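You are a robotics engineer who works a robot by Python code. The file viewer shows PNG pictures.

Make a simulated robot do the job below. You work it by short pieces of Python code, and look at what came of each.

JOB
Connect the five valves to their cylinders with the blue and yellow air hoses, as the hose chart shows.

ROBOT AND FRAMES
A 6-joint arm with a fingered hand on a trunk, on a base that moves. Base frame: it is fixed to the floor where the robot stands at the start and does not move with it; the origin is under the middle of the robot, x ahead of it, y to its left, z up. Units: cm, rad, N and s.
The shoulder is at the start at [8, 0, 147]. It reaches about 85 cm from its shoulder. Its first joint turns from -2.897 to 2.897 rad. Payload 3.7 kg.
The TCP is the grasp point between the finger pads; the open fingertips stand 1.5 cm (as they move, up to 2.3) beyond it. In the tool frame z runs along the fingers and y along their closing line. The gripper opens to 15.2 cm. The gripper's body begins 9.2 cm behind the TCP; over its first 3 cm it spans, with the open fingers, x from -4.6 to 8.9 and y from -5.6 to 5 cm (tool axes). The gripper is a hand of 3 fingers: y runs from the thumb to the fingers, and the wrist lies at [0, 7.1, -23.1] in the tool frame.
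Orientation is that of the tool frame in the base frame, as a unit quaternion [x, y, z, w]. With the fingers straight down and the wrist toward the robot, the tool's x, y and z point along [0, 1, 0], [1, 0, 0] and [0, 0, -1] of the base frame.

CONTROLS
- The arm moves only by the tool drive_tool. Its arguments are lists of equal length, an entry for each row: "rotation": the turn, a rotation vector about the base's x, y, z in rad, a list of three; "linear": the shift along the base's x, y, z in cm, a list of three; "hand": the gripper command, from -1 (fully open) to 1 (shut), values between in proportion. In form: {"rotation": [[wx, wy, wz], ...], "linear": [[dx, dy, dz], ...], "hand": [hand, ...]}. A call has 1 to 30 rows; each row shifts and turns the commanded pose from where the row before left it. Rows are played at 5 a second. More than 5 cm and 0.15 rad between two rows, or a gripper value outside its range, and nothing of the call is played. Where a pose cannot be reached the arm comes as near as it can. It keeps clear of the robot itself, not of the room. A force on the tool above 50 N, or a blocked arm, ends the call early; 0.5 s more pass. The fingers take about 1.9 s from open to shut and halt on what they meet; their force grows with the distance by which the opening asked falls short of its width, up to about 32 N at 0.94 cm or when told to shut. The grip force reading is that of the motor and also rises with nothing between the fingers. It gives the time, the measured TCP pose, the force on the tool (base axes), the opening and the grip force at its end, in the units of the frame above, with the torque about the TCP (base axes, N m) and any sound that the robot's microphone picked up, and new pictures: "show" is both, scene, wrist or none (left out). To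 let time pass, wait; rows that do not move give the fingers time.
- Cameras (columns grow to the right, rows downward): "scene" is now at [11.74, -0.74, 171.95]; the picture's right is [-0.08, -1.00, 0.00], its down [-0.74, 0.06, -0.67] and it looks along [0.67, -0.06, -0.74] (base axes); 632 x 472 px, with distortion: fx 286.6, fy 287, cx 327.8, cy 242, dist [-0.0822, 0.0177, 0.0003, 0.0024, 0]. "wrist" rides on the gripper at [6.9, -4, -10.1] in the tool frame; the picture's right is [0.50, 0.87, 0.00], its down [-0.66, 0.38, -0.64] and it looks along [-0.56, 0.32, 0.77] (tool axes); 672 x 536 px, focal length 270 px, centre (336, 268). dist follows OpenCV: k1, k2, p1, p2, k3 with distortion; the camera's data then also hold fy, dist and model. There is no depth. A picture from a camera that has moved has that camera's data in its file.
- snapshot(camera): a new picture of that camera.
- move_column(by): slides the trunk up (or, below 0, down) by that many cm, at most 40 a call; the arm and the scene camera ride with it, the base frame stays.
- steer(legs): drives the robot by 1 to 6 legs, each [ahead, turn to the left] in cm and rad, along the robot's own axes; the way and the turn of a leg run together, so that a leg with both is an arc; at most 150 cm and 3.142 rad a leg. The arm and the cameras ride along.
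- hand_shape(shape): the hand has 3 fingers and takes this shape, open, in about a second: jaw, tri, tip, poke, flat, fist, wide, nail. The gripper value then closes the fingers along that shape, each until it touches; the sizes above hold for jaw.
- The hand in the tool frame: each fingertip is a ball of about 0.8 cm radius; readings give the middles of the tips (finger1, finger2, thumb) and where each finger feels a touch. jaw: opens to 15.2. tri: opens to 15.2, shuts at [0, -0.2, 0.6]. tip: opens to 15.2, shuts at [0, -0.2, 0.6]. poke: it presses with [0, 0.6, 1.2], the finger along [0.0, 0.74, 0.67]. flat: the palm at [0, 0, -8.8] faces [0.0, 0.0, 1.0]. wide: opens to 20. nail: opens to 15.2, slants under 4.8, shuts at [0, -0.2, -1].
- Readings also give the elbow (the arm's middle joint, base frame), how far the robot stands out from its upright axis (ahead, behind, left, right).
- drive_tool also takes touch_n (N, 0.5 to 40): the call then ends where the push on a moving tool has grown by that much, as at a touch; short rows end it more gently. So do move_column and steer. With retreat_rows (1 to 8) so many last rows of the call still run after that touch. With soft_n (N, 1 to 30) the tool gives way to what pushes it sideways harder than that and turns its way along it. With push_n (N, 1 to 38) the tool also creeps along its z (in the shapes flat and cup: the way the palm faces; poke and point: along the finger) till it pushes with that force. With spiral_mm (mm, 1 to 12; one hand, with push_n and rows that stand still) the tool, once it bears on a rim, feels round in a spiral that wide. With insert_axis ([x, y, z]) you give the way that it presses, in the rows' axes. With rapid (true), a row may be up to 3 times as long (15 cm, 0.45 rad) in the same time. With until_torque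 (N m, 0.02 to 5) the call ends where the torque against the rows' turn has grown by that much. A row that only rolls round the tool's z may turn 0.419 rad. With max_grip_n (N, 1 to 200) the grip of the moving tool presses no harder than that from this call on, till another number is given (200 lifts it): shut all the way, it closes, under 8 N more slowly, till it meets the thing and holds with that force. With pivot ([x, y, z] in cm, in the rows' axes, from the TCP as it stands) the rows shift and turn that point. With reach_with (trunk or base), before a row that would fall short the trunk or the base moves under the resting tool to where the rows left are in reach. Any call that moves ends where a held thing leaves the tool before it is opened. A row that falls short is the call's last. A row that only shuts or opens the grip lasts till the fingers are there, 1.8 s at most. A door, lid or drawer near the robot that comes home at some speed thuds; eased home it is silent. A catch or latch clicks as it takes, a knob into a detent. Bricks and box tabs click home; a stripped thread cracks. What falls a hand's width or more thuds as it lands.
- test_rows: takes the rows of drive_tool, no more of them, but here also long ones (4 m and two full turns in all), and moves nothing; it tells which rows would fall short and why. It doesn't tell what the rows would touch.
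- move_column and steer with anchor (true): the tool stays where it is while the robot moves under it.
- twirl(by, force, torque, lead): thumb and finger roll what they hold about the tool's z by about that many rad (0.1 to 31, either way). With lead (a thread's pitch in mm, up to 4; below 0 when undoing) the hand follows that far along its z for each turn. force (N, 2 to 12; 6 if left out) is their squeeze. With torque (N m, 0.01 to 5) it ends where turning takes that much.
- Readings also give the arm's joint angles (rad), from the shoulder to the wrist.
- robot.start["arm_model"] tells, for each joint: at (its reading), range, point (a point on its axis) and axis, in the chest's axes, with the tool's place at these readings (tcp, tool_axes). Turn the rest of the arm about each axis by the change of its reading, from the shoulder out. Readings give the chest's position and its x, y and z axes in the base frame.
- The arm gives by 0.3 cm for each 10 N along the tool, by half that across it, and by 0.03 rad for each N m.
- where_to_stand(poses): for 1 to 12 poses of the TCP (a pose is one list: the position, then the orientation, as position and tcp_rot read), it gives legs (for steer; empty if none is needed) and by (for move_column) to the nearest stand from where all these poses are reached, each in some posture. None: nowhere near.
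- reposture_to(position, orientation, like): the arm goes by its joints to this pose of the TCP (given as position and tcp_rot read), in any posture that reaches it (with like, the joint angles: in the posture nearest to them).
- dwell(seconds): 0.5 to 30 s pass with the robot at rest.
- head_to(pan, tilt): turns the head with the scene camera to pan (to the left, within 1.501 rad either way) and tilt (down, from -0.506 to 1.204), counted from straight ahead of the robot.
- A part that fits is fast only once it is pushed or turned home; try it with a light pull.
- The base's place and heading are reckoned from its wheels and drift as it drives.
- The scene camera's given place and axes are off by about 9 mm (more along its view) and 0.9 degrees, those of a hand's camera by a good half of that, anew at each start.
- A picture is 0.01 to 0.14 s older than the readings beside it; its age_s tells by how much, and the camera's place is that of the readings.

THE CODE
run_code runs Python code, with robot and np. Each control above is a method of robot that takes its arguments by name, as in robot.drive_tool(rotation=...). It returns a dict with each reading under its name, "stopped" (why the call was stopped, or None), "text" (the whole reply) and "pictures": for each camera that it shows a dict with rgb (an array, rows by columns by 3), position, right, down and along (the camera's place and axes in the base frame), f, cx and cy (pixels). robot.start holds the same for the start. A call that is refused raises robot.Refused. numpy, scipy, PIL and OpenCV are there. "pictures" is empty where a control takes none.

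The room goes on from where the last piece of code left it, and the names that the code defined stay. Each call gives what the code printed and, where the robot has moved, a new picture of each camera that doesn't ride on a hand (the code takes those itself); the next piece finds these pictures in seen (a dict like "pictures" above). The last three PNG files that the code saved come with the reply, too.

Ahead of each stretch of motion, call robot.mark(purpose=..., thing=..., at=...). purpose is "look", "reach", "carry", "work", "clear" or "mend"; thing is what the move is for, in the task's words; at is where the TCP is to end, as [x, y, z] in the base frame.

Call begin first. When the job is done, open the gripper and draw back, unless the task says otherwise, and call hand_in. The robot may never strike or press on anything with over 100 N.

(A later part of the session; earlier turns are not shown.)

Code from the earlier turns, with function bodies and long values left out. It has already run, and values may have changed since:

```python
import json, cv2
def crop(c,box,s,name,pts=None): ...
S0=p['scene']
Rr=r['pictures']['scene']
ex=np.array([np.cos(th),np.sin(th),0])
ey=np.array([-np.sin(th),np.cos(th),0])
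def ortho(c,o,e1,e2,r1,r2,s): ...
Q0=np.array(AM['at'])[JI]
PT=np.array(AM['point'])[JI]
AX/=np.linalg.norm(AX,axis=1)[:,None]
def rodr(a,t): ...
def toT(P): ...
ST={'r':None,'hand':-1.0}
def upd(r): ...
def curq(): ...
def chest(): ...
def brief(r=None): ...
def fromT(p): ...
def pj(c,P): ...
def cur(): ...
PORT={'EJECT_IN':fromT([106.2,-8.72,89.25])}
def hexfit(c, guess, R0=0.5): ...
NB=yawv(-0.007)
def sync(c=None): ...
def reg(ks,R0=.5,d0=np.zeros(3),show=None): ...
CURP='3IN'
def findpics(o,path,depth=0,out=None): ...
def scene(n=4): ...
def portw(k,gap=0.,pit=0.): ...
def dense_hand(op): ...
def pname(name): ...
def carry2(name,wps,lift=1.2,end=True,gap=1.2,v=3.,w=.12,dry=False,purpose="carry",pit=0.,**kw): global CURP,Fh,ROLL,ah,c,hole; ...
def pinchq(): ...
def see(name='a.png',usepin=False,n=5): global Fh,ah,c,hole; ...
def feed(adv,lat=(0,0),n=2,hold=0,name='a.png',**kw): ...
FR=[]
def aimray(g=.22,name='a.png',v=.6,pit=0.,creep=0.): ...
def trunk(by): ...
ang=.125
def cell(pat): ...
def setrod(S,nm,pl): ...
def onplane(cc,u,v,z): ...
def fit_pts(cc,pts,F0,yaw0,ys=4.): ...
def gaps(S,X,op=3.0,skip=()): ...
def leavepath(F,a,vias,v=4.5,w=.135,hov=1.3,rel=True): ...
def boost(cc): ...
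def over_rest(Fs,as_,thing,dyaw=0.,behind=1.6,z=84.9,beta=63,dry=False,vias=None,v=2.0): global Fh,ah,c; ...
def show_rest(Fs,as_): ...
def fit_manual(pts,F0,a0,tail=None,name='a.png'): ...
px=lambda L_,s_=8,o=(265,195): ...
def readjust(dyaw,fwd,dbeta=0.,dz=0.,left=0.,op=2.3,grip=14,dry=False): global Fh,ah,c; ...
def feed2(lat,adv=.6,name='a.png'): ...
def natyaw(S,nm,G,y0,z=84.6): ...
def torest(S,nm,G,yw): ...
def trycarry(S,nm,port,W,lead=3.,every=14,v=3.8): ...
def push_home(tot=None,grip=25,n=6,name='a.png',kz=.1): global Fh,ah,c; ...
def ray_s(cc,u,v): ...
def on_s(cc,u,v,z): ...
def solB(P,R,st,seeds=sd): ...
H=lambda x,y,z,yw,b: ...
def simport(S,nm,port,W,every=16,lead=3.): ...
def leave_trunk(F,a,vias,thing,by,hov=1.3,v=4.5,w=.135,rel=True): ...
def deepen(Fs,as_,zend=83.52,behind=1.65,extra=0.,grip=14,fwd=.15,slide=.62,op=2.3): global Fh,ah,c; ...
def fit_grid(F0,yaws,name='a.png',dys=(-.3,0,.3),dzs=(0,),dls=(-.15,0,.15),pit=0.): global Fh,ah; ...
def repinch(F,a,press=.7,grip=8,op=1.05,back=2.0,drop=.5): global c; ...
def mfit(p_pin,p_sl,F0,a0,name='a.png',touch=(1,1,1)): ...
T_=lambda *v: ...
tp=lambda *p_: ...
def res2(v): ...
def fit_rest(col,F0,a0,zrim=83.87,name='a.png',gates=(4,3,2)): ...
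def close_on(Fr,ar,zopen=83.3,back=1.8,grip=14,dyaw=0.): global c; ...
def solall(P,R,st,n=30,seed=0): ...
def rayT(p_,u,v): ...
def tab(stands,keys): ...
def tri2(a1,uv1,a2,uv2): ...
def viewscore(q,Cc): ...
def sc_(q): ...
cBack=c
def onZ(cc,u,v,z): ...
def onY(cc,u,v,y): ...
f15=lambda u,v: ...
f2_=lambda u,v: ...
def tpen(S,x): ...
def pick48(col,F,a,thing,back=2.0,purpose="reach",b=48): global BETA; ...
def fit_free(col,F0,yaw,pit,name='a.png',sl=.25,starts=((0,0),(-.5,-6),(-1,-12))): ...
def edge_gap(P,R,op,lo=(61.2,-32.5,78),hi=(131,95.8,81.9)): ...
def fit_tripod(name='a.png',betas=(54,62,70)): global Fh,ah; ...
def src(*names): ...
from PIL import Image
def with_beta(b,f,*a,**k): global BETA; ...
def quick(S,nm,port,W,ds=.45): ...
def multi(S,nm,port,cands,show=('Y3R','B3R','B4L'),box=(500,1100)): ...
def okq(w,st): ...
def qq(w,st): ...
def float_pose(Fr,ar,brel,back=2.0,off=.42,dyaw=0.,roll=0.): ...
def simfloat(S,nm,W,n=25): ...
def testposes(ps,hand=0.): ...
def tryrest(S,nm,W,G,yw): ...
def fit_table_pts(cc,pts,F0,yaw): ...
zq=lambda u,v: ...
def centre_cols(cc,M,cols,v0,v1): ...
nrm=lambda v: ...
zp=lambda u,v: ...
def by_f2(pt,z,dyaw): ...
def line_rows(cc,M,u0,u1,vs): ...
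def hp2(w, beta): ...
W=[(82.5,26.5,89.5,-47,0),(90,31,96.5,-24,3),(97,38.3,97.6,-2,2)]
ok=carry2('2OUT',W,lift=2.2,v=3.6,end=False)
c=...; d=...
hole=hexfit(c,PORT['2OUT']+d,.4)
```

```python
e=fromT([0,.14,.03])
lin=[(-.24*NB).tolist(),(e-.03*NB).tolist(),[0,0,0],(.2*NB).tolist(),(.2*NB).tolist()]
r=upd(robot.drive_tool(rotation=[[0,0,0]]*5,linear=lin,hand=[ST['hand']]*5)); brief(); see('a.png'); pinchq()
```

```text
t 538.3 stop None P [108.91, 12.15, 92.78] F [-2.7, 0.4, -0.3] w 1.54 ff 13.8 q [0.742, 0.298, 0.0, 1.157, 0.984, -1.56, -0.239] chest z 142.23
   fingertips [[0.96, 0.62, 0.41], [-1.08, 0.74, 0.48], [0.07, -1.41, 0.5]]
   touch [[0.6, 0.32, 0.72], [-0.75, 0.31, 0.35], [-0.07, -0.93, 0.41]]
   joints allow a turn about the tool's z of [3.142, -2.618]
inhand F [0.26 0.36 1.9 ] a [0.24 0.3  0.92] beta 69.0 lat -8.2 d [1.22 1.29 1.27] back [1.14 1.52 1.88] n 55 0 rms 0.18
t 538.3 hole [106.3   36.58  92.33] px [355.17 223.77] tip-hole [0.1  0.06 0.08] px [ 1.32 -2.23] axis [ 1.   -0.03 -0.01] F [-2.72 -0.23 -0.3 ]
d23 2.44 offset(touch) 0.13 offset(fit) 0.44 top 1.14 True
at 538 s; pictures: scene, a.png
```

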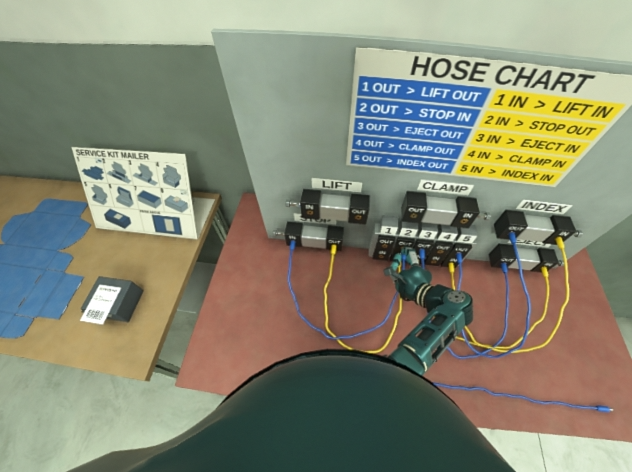

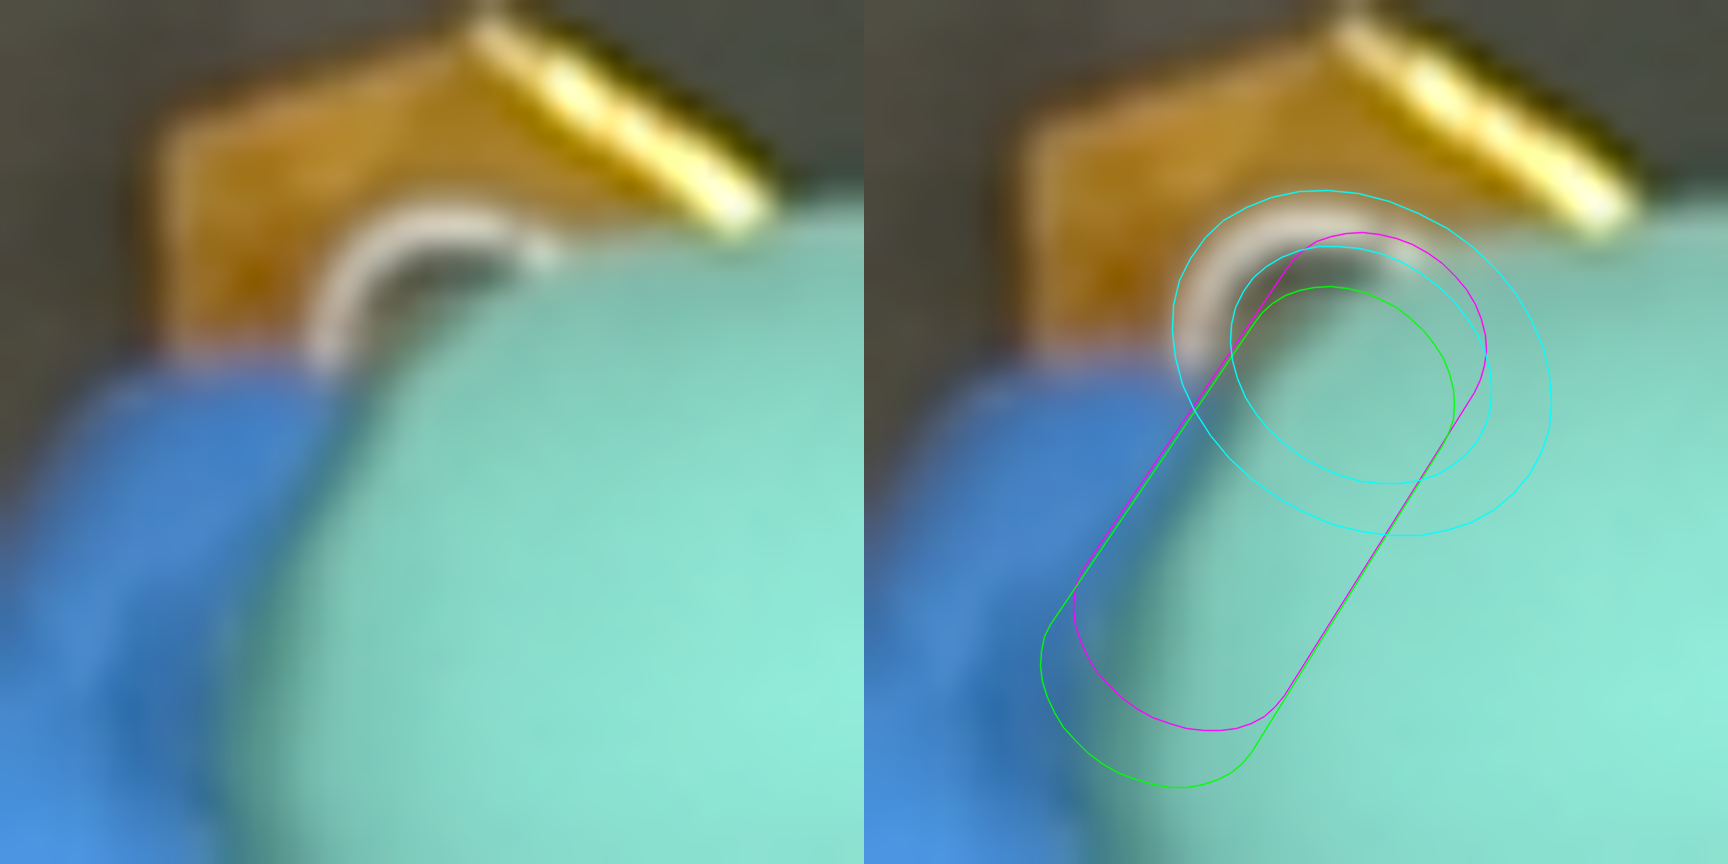

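```python
feed2((0,0),adv=.36)
```

```text
t 539.5 stop None P [109.19, 12.05, 92.88] F [-4.5, 0.0, 2.0] w 1.47 ff 14.0 q [0.735, 0.309, 0.0, 1.138, 0.986, -1.55, -0.243] chest z 142.23
   fingertips [[0.96, 0.62, 0.41], [-1.08, 0.6, 0.47], [0.07, -1.41, 0.5]]
   touch [[0.51, 0.42, 0.83], [-0.73, 0.37, 0.45], [-0.16, -0.96, 0.4]]
   joints allow a turn about the tool's z of [2.967, -2.618]
inhand F [0.31 0.36 1.83] a [0.24 0.31 0.92] beta 68.6 lat -8.7 d [1.17 1.25 1.27] back [1.07 1.51 1.83] n 54 0 rms 0.18
t 539.5 hole [106.29  36.56  92.35] px [352.71 227.8 ] tip-hole [0.43 0.06 0.15] px [ 4.49 -6.1 ] axis [ 1.   -0.04 -0.01] F [-4.38 -1.03  2.  ]
d23 2.32 offset(touch) 0.12 offset(fit) 0.52 top 1.14 True
at 540 s; pictures: scene, a.png
```

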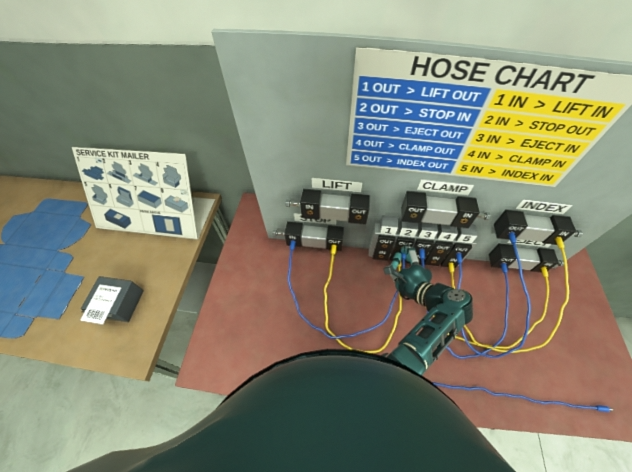

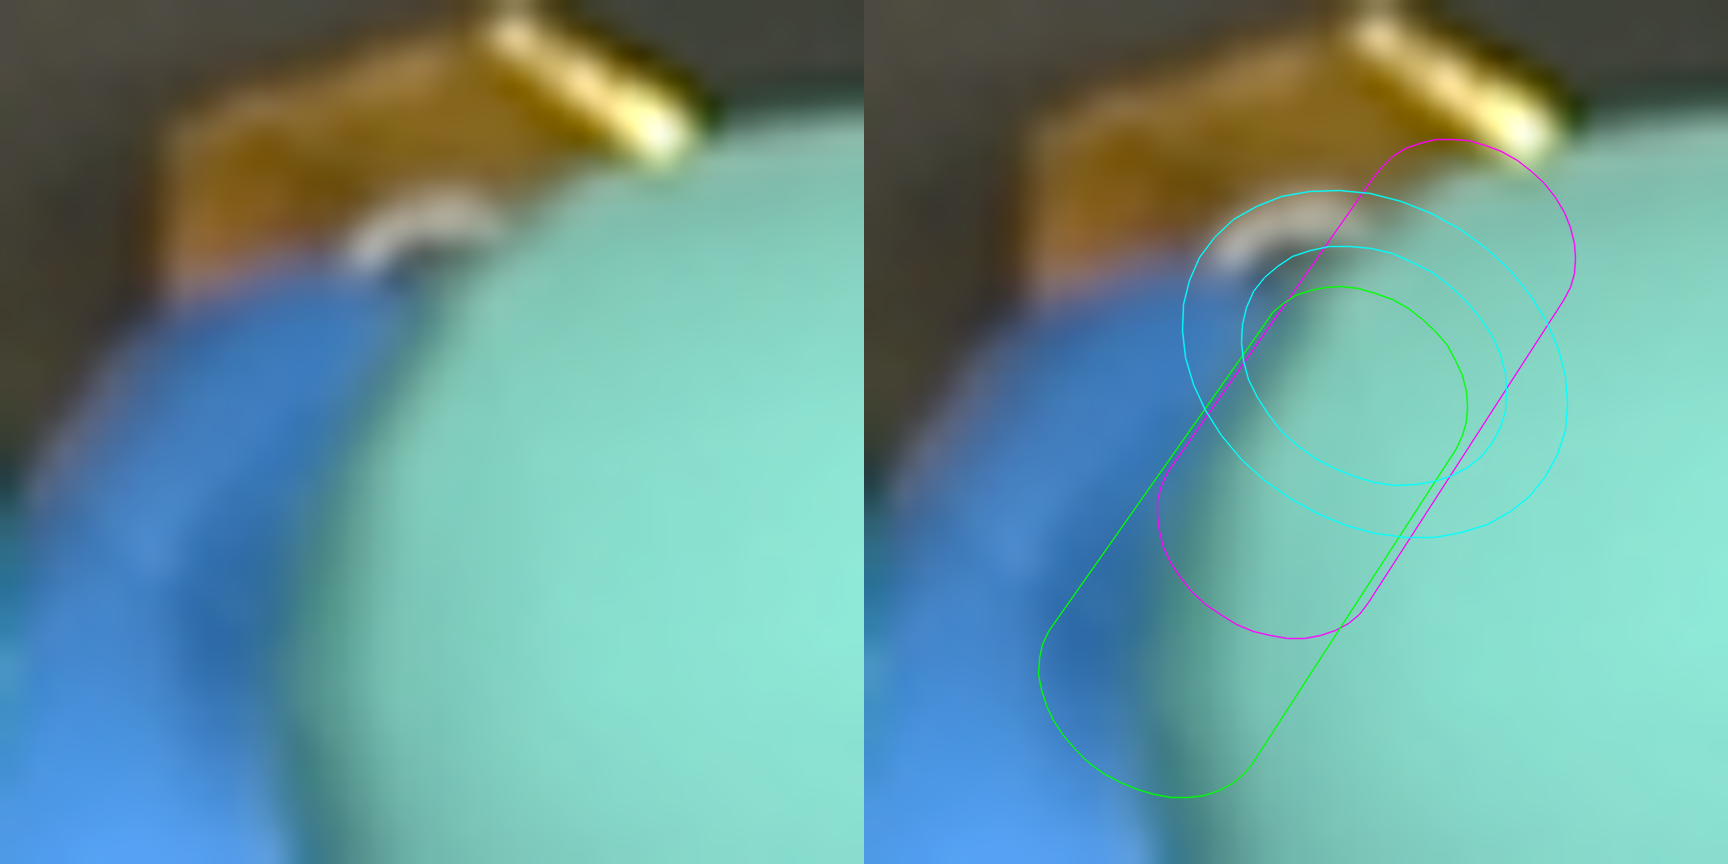

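```python
push_home(tot=1.62,kz=.11)
```

```text
travel 1.62
t 541.4 stop None P [109.98, 11.86, 92.83] F [-18.2, 1.2, 2.0] w 1.53 ff 24.7 q [0.716, 0.335, 0.0, 1.101, 0.986, -1.529, -0.234] chest z 142.33
   mean force [-18.06, 1.96, 1.24]
   fingertips [[0.96, 0.5, 0.27], [-1.1, 0.55, 0.36], [0.04, -1.26, 0.46]]
   touch [[0.62, 0.34, 0.94], [-0.73, 0.32, 0.39], [-0.06, -0.78, 0.38]]
   joints allow a turn about the tool's z of [2.967, -2.618]
   heard snap
inhand F [0.16 0.32 1.82] a [0.21 0.28 0.94] beta 71.0 lat -7.9 d [1.25 1.15 1.15] back [1.24 1.57 1.74] n 50 0 rms 0.2
tip-hole [1.17 0.02 0.06] axis [ 1.   -0.02 -0.05] F [-18.03  -2.21   1.24] HEARD snap
t 542.7 stop None P [109.9, 11.74, 92.81] F [7.5, -2.8, -0.9] w 1.46 ff 24.4 q [0.73, 0.318, 0.0, 1.134, 0.988, -1.55, -0.239] chest z 142.22
   mean force [6.79, -3.3, -1.19]
   fingertips [[1.08, 0.43, 0.38], [-1.05, 0.56, 0.44], [0.04, -1.26, 0.46]]
   touch [[0.68, 0.26, 0.7], [-0.63, 0.29, 0.54], [-0.05, -0.75, 0.4]]
   joints allow a turn about the tool's z of [2.967, -2.618]
pull [ 7.36 -1.67 -1.19] moved [-0.21  0.   -0.02]
at 543 s; pictures: scene, a.png
```

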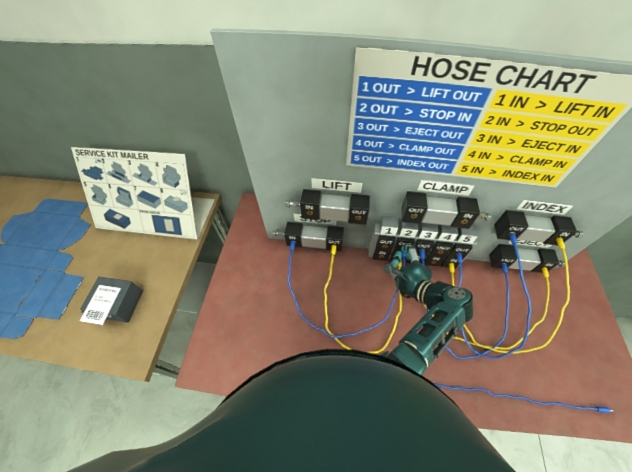

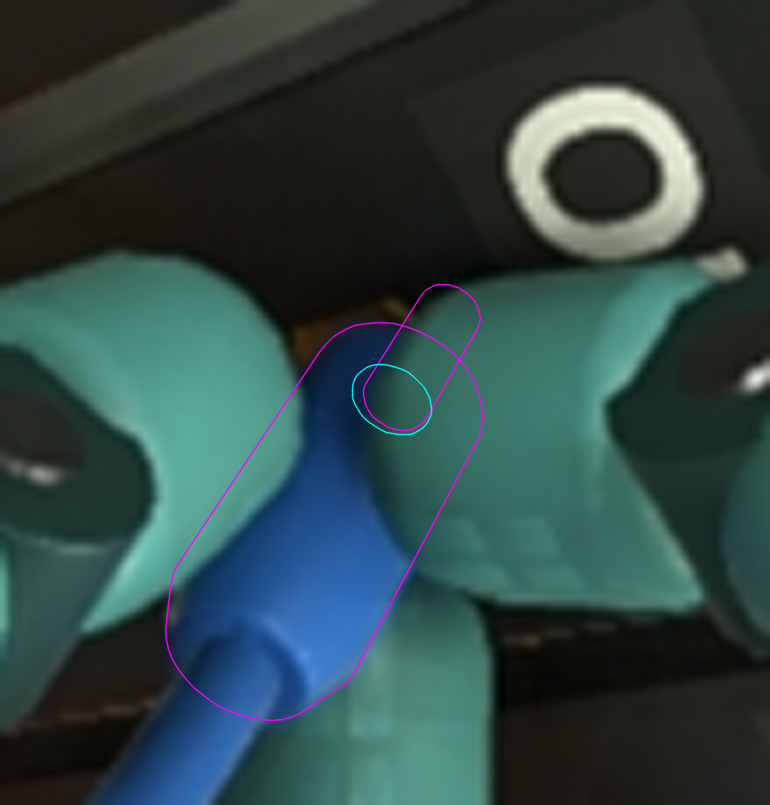

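```python
Image.fromarray(cBack['rgb']).resize((1344,1072),Image.LANCZOS).save('a.png'); print(toT(cBack['position']),toT(cBack['along']))
pics=[]
for k,v in list(globals().items()):
    if k in ('FR','ST','robot','res','seen') or k.startswith('_'): continue
    try: pics+=findpics(v,k)
    except Exception: pass
pics+=findpics(robot.start,'start')
seen_=set()
for n,p_ in pics:
    key=tuple(np.round(p_['position'],0))+tuple(np.round(p_['along'],1))
    if key in seen_: continue
    seen_.add(key)
    if p_['rgb'].shape[1]==632: print(n,toT(np.array(p_['position'])).round(0),ang(toT(np.array(p_['along']))).round(0))
```

```text
[114.29  94.64 119.57] [-0.41 -0.46 -0.79]
S0 [ 12.   2. 172.] [  8. -48.]
L [  4.  10. 174.] [ 82. -34.]
Rr [  8.  -8. 174.] [-61. -34.]
B1 [ -4. -10. 174.] [-127.  -34.]
B2 [-11.  -1. 174.] [172. -34.]
S1 [ 10.   5. 172.] [ 20. -49.]
s [ 59.  55. 169.] [  5. -57.]
S2 [ 58.  21. 171.] [  7. -57.]
S3 [ 58.  21. 165.] [  7. -57.]
S4 [ 58.  21. 160.] [  7. -57.]
cs4 [ 59.  21. 158.] [  5. -57.]
PICS[0][1] [ 58.  21. 164.] [  7. -57.]
PICS[12][1] [ 59.  21. 162.] [  5. -57.]
s0 [ 13.   2. 171.] [  7. -48.]
cc [ 59.  21. 168.] [  5. -57.]
sM [ 46.  65. 163.] [ 91. -57.]
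sB [ 59.  55. 157.] [  5. -57.]
at 543 s; pictures: a.png
```

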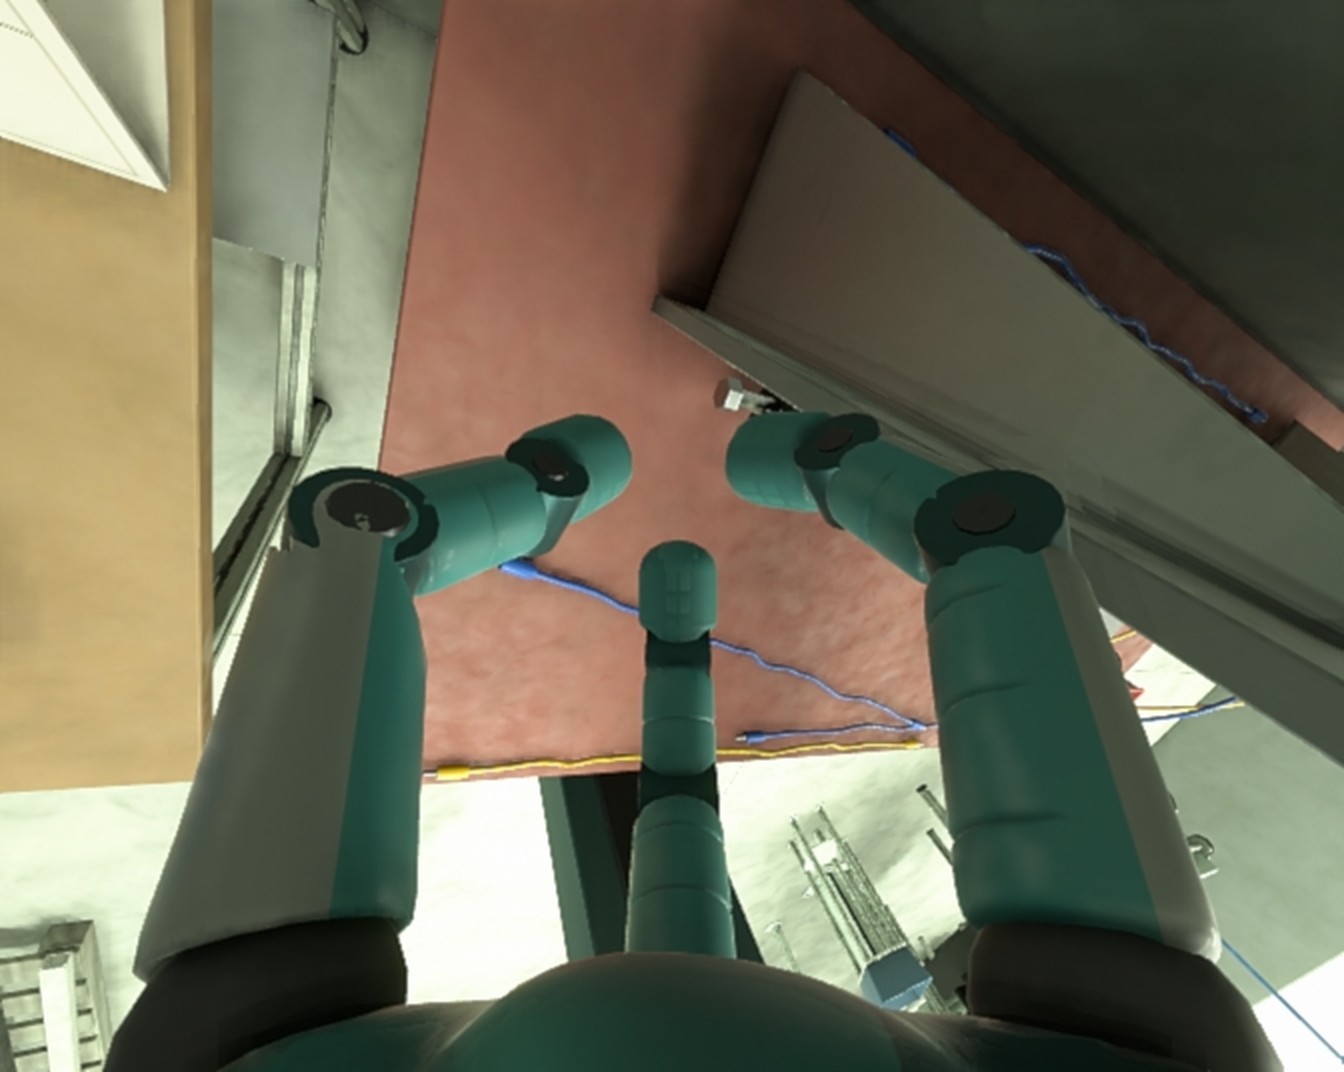

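```python
Image.fromarray(np.hstack([S0['rgb'],Rr['rgb']])).resize((1896,708),Image.LANCZOS).save('a.png')
def floormap(p_,x0=-30,x1=150,y0=-150,y1=60,sc=4,z=0.):
    im=ortho(p_,fromT([x1,y1,z]),-ey,-ex,(0,y1-y0),(0,x1-x0),sc).copy()
    for y in range(int(np.ceil(y0/20))*20,y1+1,20):
        u=int((y1-y)*sc); cv2.line(im,(u,0),(u,im.shape[0]),(255,255,0),1); cv2.putText(im,str(y),(u+2,14),0,.45,(255,0,0),1)
    for x in range(int(np.ceil(x0/20))*20,x1+1,20):
        v=int((x1-x)*sc); cv2.line(im,(0,v),(im.shape[1],v),(255,255,0),1); cv2.putText(im,str(x),(2,v-2),0,.45,(255,0,0),1)
    return im
Image.fromarray(np.hstack([floormap(S0),floormap(Rr)])).save('b.png')
print(ST['r']['stands out'],ST['r']['robot x, y, heading'])
for k,t in cell('robot.steer(')[-3:]: print('---',k); print(t[:900])
```

```text
[58.7, 26.8, 30.4, 32.4] [58.16, 41.74, -0.232]
--- code16

r=upd(robot.steer(legs=[[53.0,-0.81]])); print(r['stopped'],r['robot x, y, heading'],r['position'])
r=upd(robot.head_to(pan=0.12,tilt=1.0)); S2=r['pictures']['scene']
W2=snap('wrist')
crop(S2,(0,0,632,472),2.4,'a.png');crop(W2,(0,0,672,536),2,'b.png');

--- code314

robot.mark(purpose="reach",thing="the left stand, for the hoses of valves 1 and 2",at=fromT([91,65.8,107]).tolist())
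r=upd(robot.steer(legs=[[-6,1.5],[36.2,0]])); newstand(); brief(); print(r['robot x, y, heading'],toT(np.r_[r['robot x, y, heading'][:2],0]))
sM=scene(); Image.fromarray(sM['rgb']).resize((1264,944),Image.LANCZOS).save('a.png'); cM=snap('wrist'); Image.fromarray(cM['rgb']).save('b.png')

--- code315

r=upd(robot.steer(legs=[[2.4,-1.495]])); newstand(); brief(); print(r['robot x, y, heading'],toT(np.r_[r['robot x, y, heading'][:2],0]))
C,Rb=chest(); s=scene(); topview(s,58,112,-36,108,10,'a.png'); c=wavg(4); Image.fromarray(c['rgb']).save('b.png')
print(inspect.getsource(ray_s)); print(inspect.getsource(hexfit)); print(inspect.getsource(look_port)); print(inspect.getsource(TP)); print(inspect.getsource(toT)); print(inspect.getsource(fromT))
at 543 s; pictures: a.png, b.png
```

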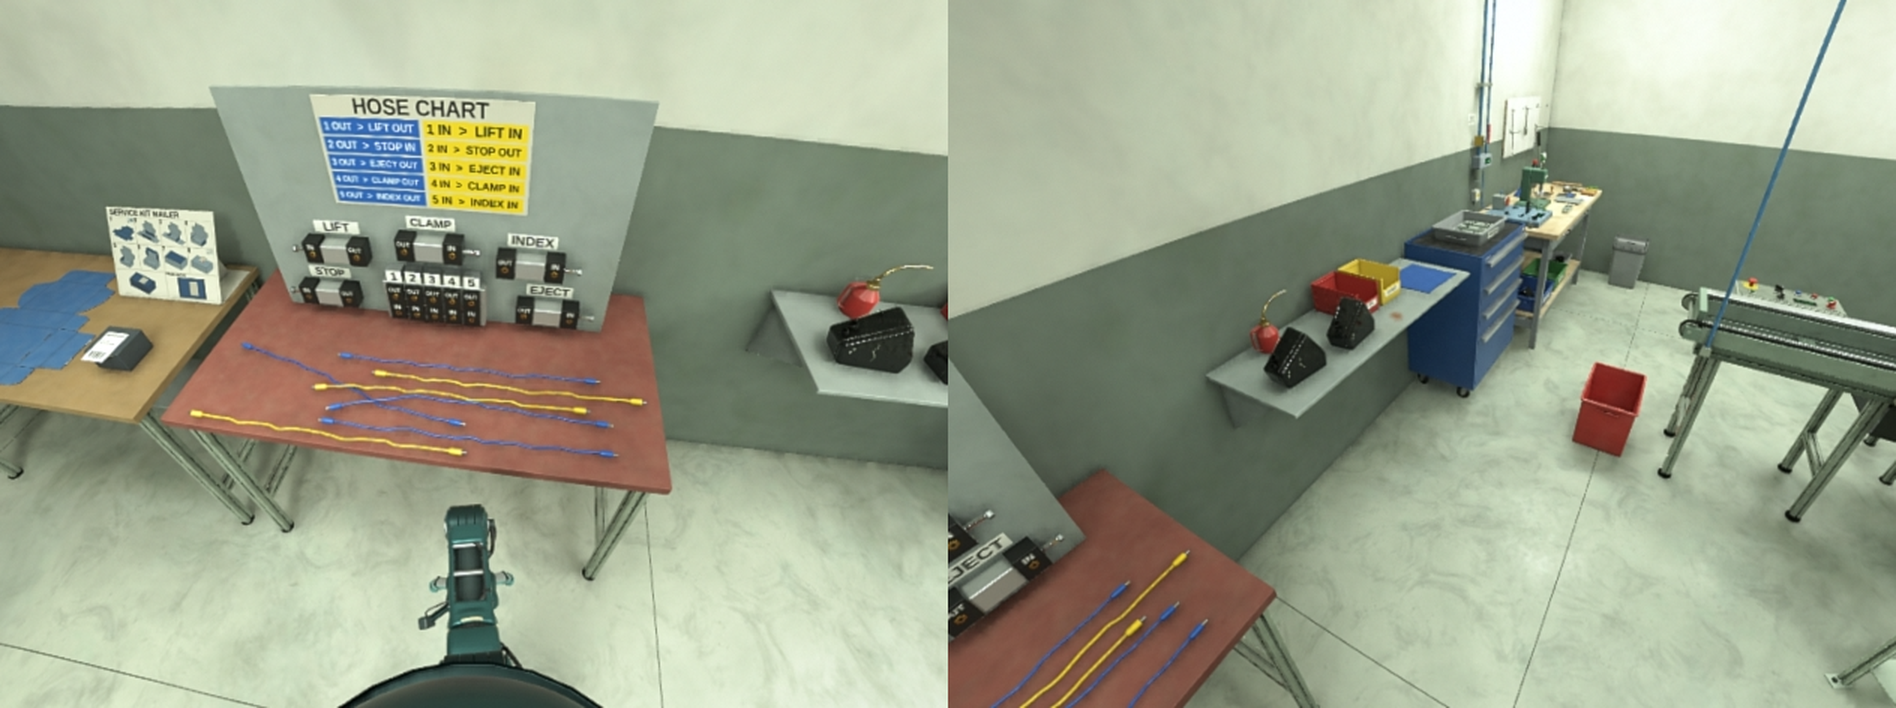

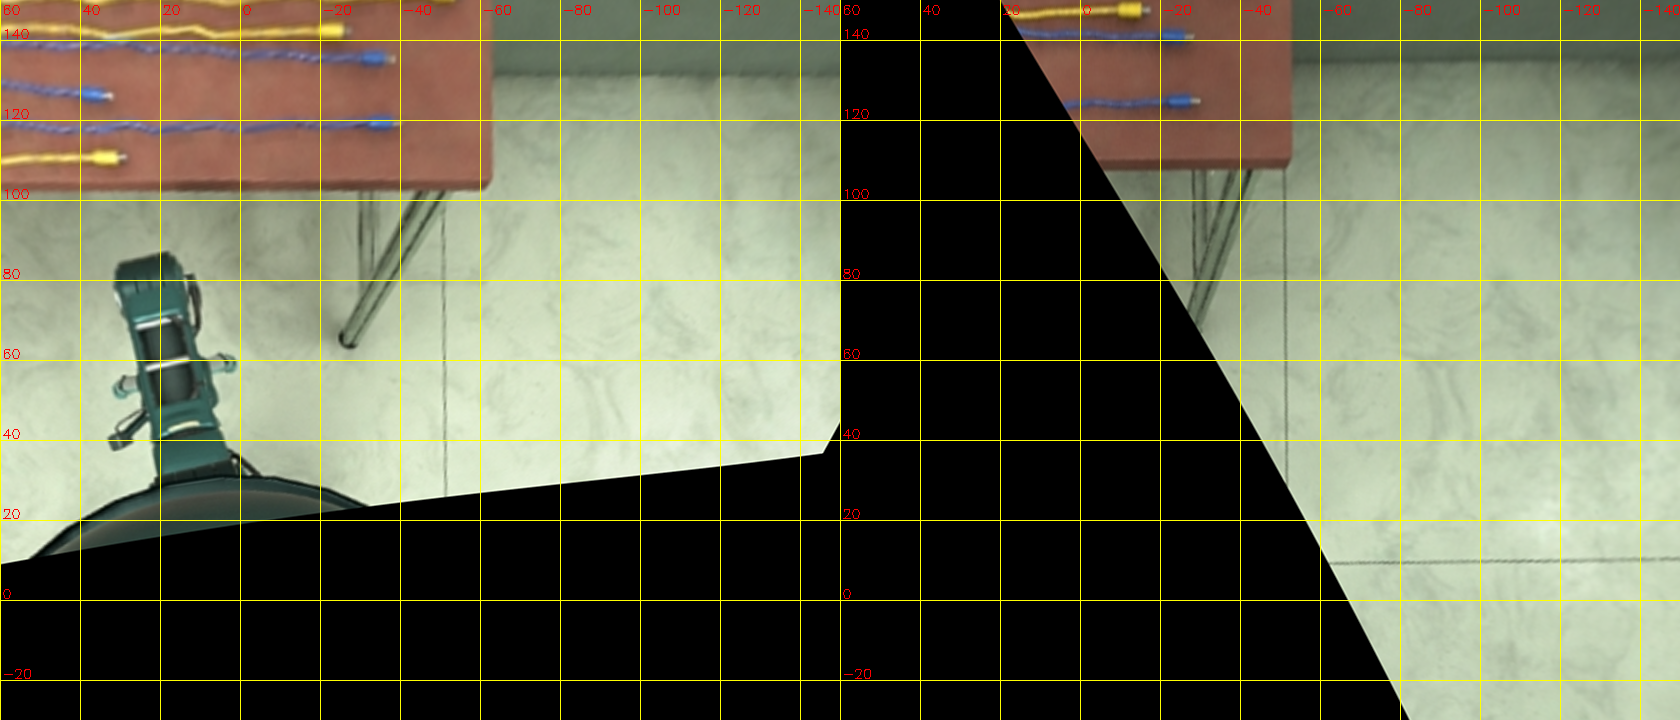

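```python
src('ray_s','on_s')
def onX(p_,u,v,x):
    o=toT(np.array(p_['position'])); d=toT(ray_s(p_,u,v)); return o+d*(x-o[0])/d[0]
def onZs(p_,u,v,z):
    o=toT(np.array(p_['position'])); d=toT(ray_s(p_,u,v)); return o+d*(z-o[2])/d[2]
b0=onX(S0,515,194,132.5); b1=onX(Rr,172.7,250.7,134); print(b0,b1)
print(onZs(S0,546.7,261.3,b0[2]),onZs(Rr,232,277,b1[2]))
print('oil can',onZs(S0,572,212,b0[2]),'black',onZs(S0,553,238,b0[2]))
print('leg foot',onZs(S0,392,385,0),'table corner',onZs(S0,446,326,81.9),onZs(S0,428,197,81.9))
print('red bin',onZs(Rr,(1575-948)/1.5,442/1.5,0),onZs(Rr,(1620-948)/1.5,455/1.5,0),'conveyor foot',onZs(Rr,(1665-948)/1.5,475/1.5,0),onZs(Rr,(1833-948)/1.5,682/1.5,0))
cm=cBack
print('back hose',[onZ(cm,u/2,v/2,82.3).round(1).tolist() for u,v in ((890,133),(912,152),(1030,250),(1060,262),(1090,298),(1140,328),(1190,372),(1240,402),(1262,417))])
print('right gusset',[onZ(cm,u/2,v/2,81.9).round(1).tolist() for u,v in ((1272,446),(1295,422),(1344,452))])
print('back edge',[onZ(cm,u/2,v/2,81.9).round(1).tolist() for u,v in ((860,5),(1000,140),(1200,305),(1340,420))])
```

```text
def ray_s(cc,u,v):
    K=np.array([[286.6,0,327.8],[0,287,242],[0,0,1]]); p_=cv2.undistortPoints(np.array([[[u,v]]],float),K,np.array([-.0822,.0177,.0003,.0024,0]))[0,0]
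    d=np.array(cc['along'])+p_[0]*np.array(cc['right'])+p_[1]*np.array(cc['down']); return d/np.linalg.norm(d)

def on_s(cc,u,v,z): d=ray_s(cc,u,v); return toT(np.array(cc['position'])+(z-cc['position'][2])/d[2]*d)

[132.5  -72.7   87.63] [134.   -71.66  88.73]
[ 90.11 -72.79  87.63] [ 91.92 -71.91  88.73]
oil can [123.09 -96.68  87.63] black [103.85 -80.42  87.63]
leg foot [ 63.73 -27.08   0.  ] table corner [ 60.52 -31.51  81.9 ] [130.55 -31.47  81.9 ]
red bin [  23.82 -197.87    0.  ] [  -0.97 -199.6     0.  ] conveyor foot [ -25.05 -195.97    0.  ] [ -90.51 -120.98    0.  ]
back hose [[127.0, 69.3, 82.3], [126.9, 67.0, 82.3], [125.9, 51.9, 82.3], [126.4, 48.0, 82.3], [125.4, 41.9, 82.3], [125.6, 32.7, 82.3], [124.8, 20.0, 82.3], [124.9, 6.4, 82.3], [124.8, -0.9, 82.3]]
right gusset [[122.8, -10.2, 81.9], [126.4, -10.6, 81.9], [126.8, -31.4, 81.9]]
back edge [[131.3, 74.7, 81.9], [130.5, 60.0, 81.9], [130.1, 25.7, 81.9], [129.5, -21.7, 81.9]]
at 543 s; pictures: none, as the robot has not moved
```

```python
am=robot.start['arm_model']; print(am); print(robot.start['stands out'],robot.start['elbow'])
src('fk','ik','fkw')
s=scene(); crop(s,(370,240,500,380),8,'a.png')
print(ST['r']['joint angles'])
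```

```text
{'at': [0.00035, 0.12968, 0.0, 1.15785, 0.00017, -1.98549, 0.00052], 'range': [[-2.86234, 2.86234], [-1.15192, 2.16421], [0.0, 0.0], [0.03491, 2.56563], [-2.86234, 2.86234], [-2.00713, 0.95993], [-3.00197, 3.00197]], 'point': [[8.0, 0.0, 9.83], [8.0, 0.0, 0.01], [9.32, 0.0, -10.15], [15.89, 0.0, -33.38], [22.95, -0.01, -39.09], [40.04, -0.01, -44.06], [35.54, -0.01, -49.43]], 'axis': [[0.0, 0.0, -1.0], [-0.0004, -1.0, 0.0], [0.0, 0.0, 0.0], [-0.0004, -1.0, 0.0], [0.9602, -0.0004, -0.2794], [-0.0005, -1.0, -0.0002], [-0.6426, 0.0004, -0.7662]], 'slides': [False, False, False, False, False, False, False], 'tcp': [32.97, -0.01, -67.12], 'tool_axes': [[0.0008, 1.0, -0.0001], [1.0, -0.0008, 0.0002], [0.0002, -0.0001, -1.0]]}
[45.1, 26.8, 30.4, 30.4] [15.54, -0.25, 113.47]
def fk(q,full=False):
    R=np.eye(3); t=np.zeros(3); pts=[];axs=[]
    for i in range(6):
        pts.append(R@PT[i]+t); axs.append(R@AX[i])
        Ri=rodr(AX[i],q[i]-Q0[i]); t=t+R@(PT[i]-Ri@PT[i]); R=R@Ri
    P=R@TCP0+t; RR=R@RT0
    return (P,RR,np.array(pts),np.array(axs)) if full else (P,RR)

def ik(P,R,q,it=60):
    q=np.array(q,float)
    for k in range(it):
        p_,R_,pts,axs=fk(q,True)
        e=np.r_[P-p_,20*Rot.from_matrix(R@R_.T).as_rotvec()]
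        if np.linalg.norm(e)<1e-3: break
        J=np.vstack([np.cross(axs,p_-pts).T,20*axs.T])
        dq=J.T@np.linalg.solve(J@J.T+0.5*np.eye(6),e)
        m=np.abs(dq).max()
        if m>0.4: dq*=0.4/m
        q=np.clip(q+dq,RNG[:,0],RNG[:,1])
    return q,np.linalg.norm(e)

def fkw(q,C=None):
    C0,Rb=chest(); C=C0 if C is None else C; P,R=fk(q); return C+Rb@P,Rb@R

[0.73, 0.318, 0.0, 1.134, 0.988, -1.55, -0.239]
at 543 s; pictures: a.png
```

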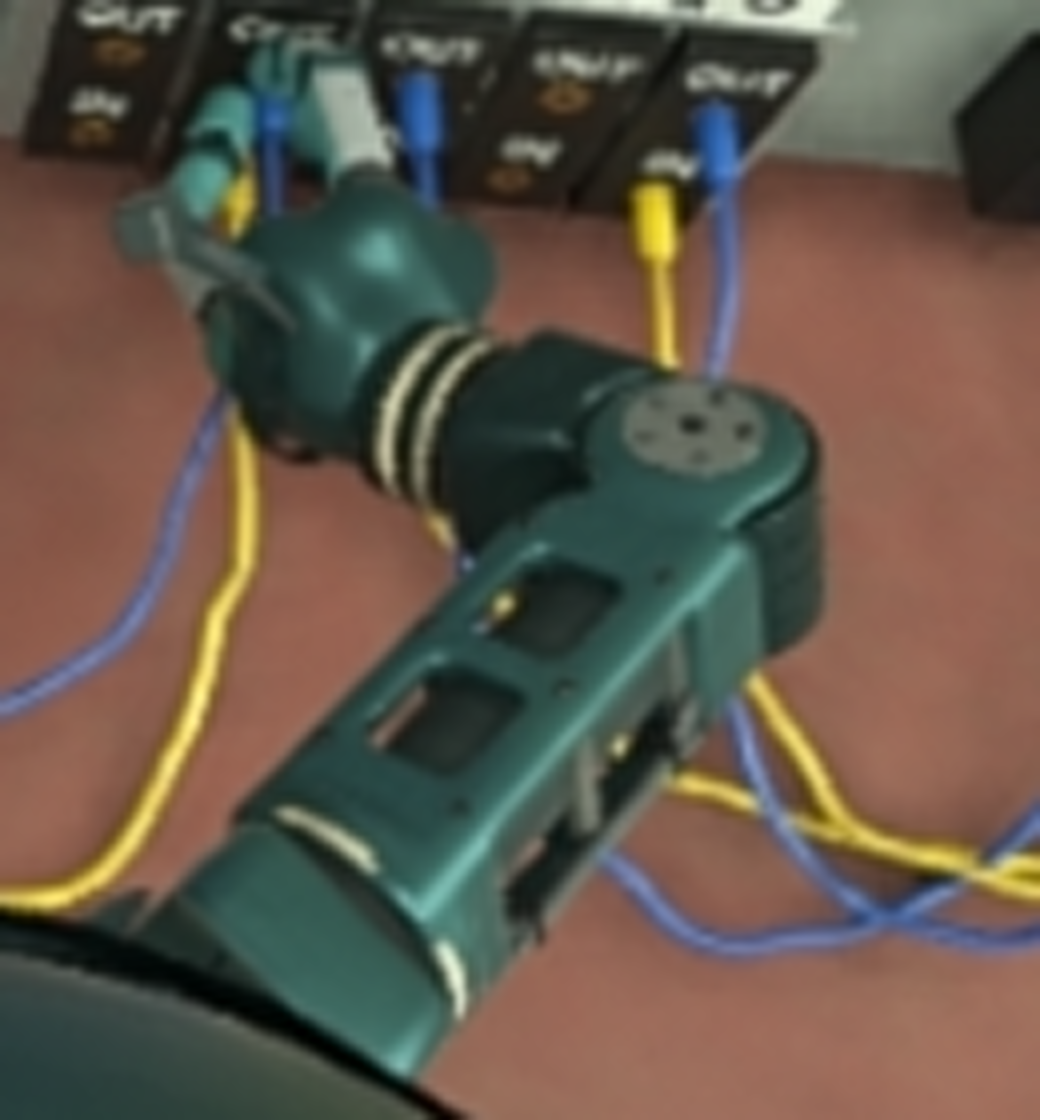

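```python
def link_frames(q):
    R=np.eye(3); t=np.zeros(3); out=[]
    for i in range(6):
        Ri=rodr(AX[i],q[i]-Q0[i]); t=t+R@(PT[i]-Ri@PT[i]); R=R@Ri; out.append((R.copy(),t.copy()))
    return out
Yv=np.array([0,1.,0]); fa=AX[3]; fn=np.cross(fa,Yv)
def ring(cn,u,v,r,n=16): return np.array([cn+r*(np.cos(t)*u+np.sin(t)*v) for t in np.linspace(0,2*np.pi,n,endpoint=False)])
def boxpts(p0,p1,u,v,hu,hv_,n=8): return np.array([p0+(p1-p0)*t+a_*hu*u+b_*hv_*v for t in np.linspace(0,1,n) for a_,b_ in ((1,1),(1,0),(1,-1),(0,-1),(-1,-1),(-1,0),(-1,1),(0,1))])
f6=AX[5]; f6n=np.cross(f6,Yv); ua=(PT[2]-PT[1])/np.linalg.norm(PT[2]-PT[1]); un_=np.cross(ua,Yv)
LINK={1:np.r_[boxpts(PT[1],PT[2],Yv,un_,5.0,4.5,12)],
      2:np.r_[ring(PT[2]+4.8*Yv,fa,fn,4.8),ring(PT[2]-4.8*Yv,fa,fn,4.8),boxpts(PT[3]-5*fa,PT[3],Yv,fn,4.2,3.8,3)],
      3:np.r_[boxpts(PT[3],PT[4]-2*fa,Yv,fn,3.9,3.5,9),ring(PT[4]+3.9*Yv,fa,fn,3.4),ring(PT[4]-3.9*Yv,fa,fn,3.4)],
      4:np.r_[boxpts(PT[4],PT[4]+5*f6,Yv,f6n,3.2,3.4,3),ring(PT[4]+7*f6,Yv,f6n,3.6),ring(PT[4]+10*f6,Yv,f6n,3.6)]}
def armpts(q,C=None,Rb_=None,links=(1,2,3,4)):
    if C is None: C,Rb_=chest()
    Fr_=link_frames(q); return {k:C+(LINK[k]@Fr_[k][0].T+Fr_[k][1])@Rb_.T for k in links}
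A=armpts(curq()); P,R=cur(); hp=dense_hand(1.4)
pts_=np.vstack([A[2],A[3],A[4]]); crop(s,(370,240,500,380),8,'a.png',pj(s,pts_))
im=np.array(Image.open('a.png').convert('RGB'))
for p_ in hp[-4:]:
    w_=P+R@p_[:3]; uv=pj(s,w_)[0]; rr=p_[3]*286.6/((w_-np.array(s['position']))@np.array(s['along'])); cv2.circle(im,(int((uv[0]-370+.5)*8),int((uv[1]-240+.5)*8)),int(rr*8),(0,255,255),1)
Image.fromarray(im).save('a.png')
q0=np.array(robot.start['joint angles'])[[0,1,3,4,5,6]]; A=armpts(q0,np.array(robot.start['chest position']),np.array(robot.start['chest axes']).T)
crop(S0,(260,320,370,460),8,'b.png',pj(S0,np.vstack([A[2],A[3],A[4]])))
```

```text
at 543 s; pictures: a.png, b.png
```

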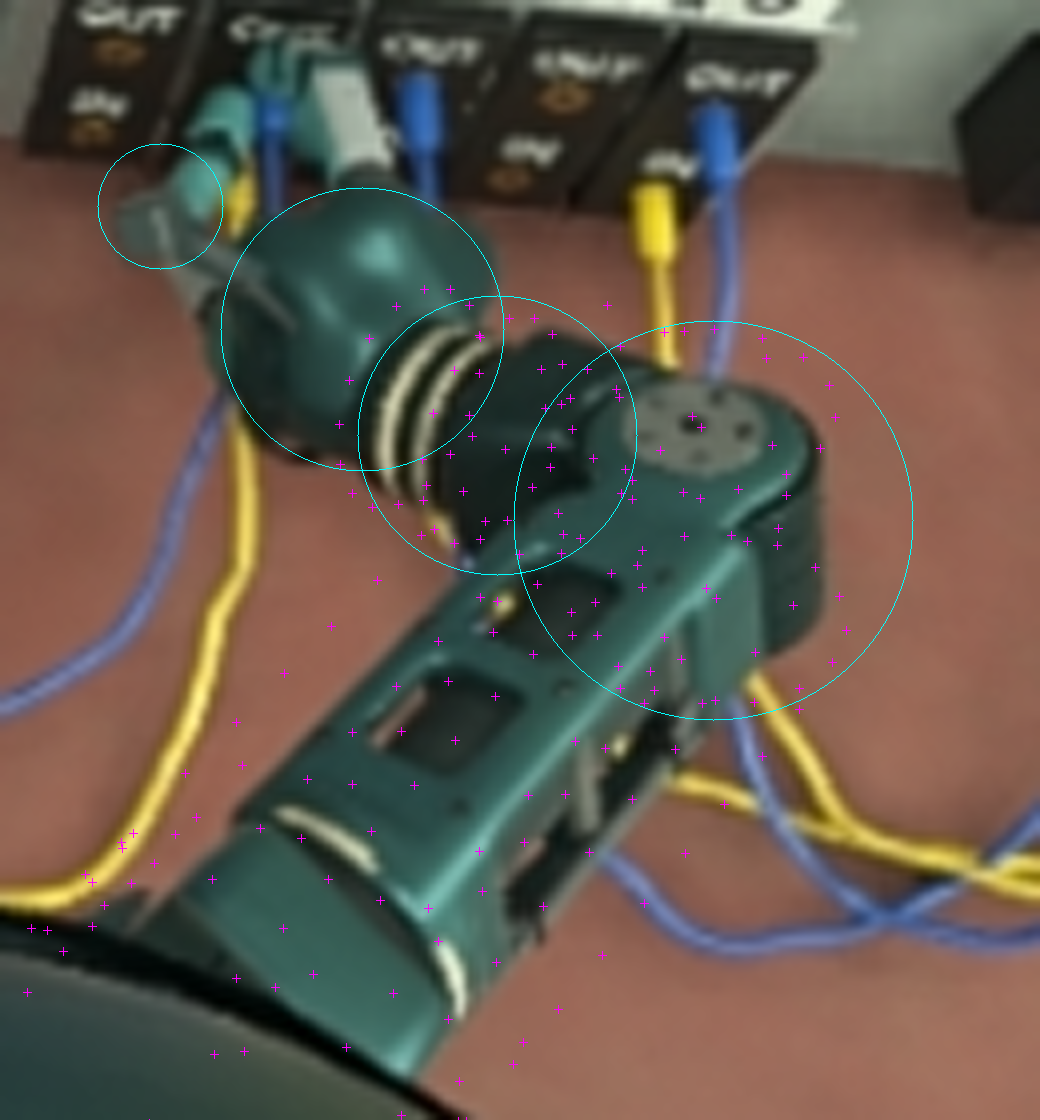

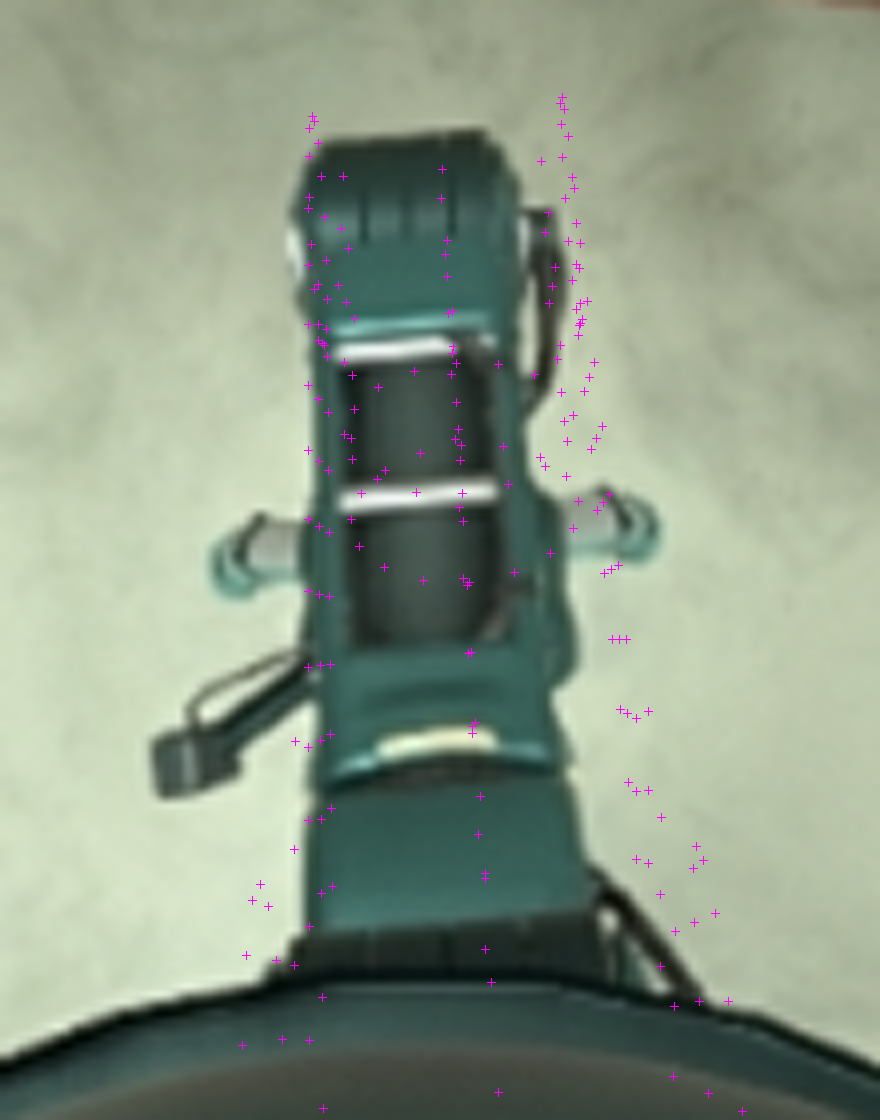

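```python
LINK={1:np.r_[boxpts(PT[1],PT[2],Yv,un_,4.5,4.2,14)],
      2:np.r_[ring(PT[2]+4.3*Yv,fa,fn,4.3),ring(PT[2]-4.3*Yv,fa,fn,4.3),boxpts(PT[3]-5*fa,PT[3],Yv,fn,3.5,3.3,4)],
      3:np.r_[boxpts(PT[3],PT[4]-1*fa,Yv,fn,3.3,3.0,14),ring(PT[4]+3.4*Yv,fa,fn,3.0),ring(PT[4]-3.4*Yv,fa,fn,3.0)],
      4:np.r_[boxpts(PT[4],PT[4]+5*f6,Yv,f6n,3.0,3.2,3),ring(PT[4]+7*f6,Yv,f6n,3.2),ring(PT[4]+10*f6,Yv,f6n,3.2)]}
f1_=[f for f in FR if abs(f['r']['time']-445.3)<.1][0]['c']; f2c=[f for f in FR if abs(f['r']['time']-452.5)<.1][0]['c']
Image.fromarray(np.hstack([np.array(Image.fromarray(p_['rgb'][:440,:440]).resize((880,880),Image.LANCZOS)) for p_ in (f1_,f2c)])).save('a.png')
crop(S0,(370,300,470,400),9,'b.png')
```

```text
at 543 s; pictures: a.png, b.png
```

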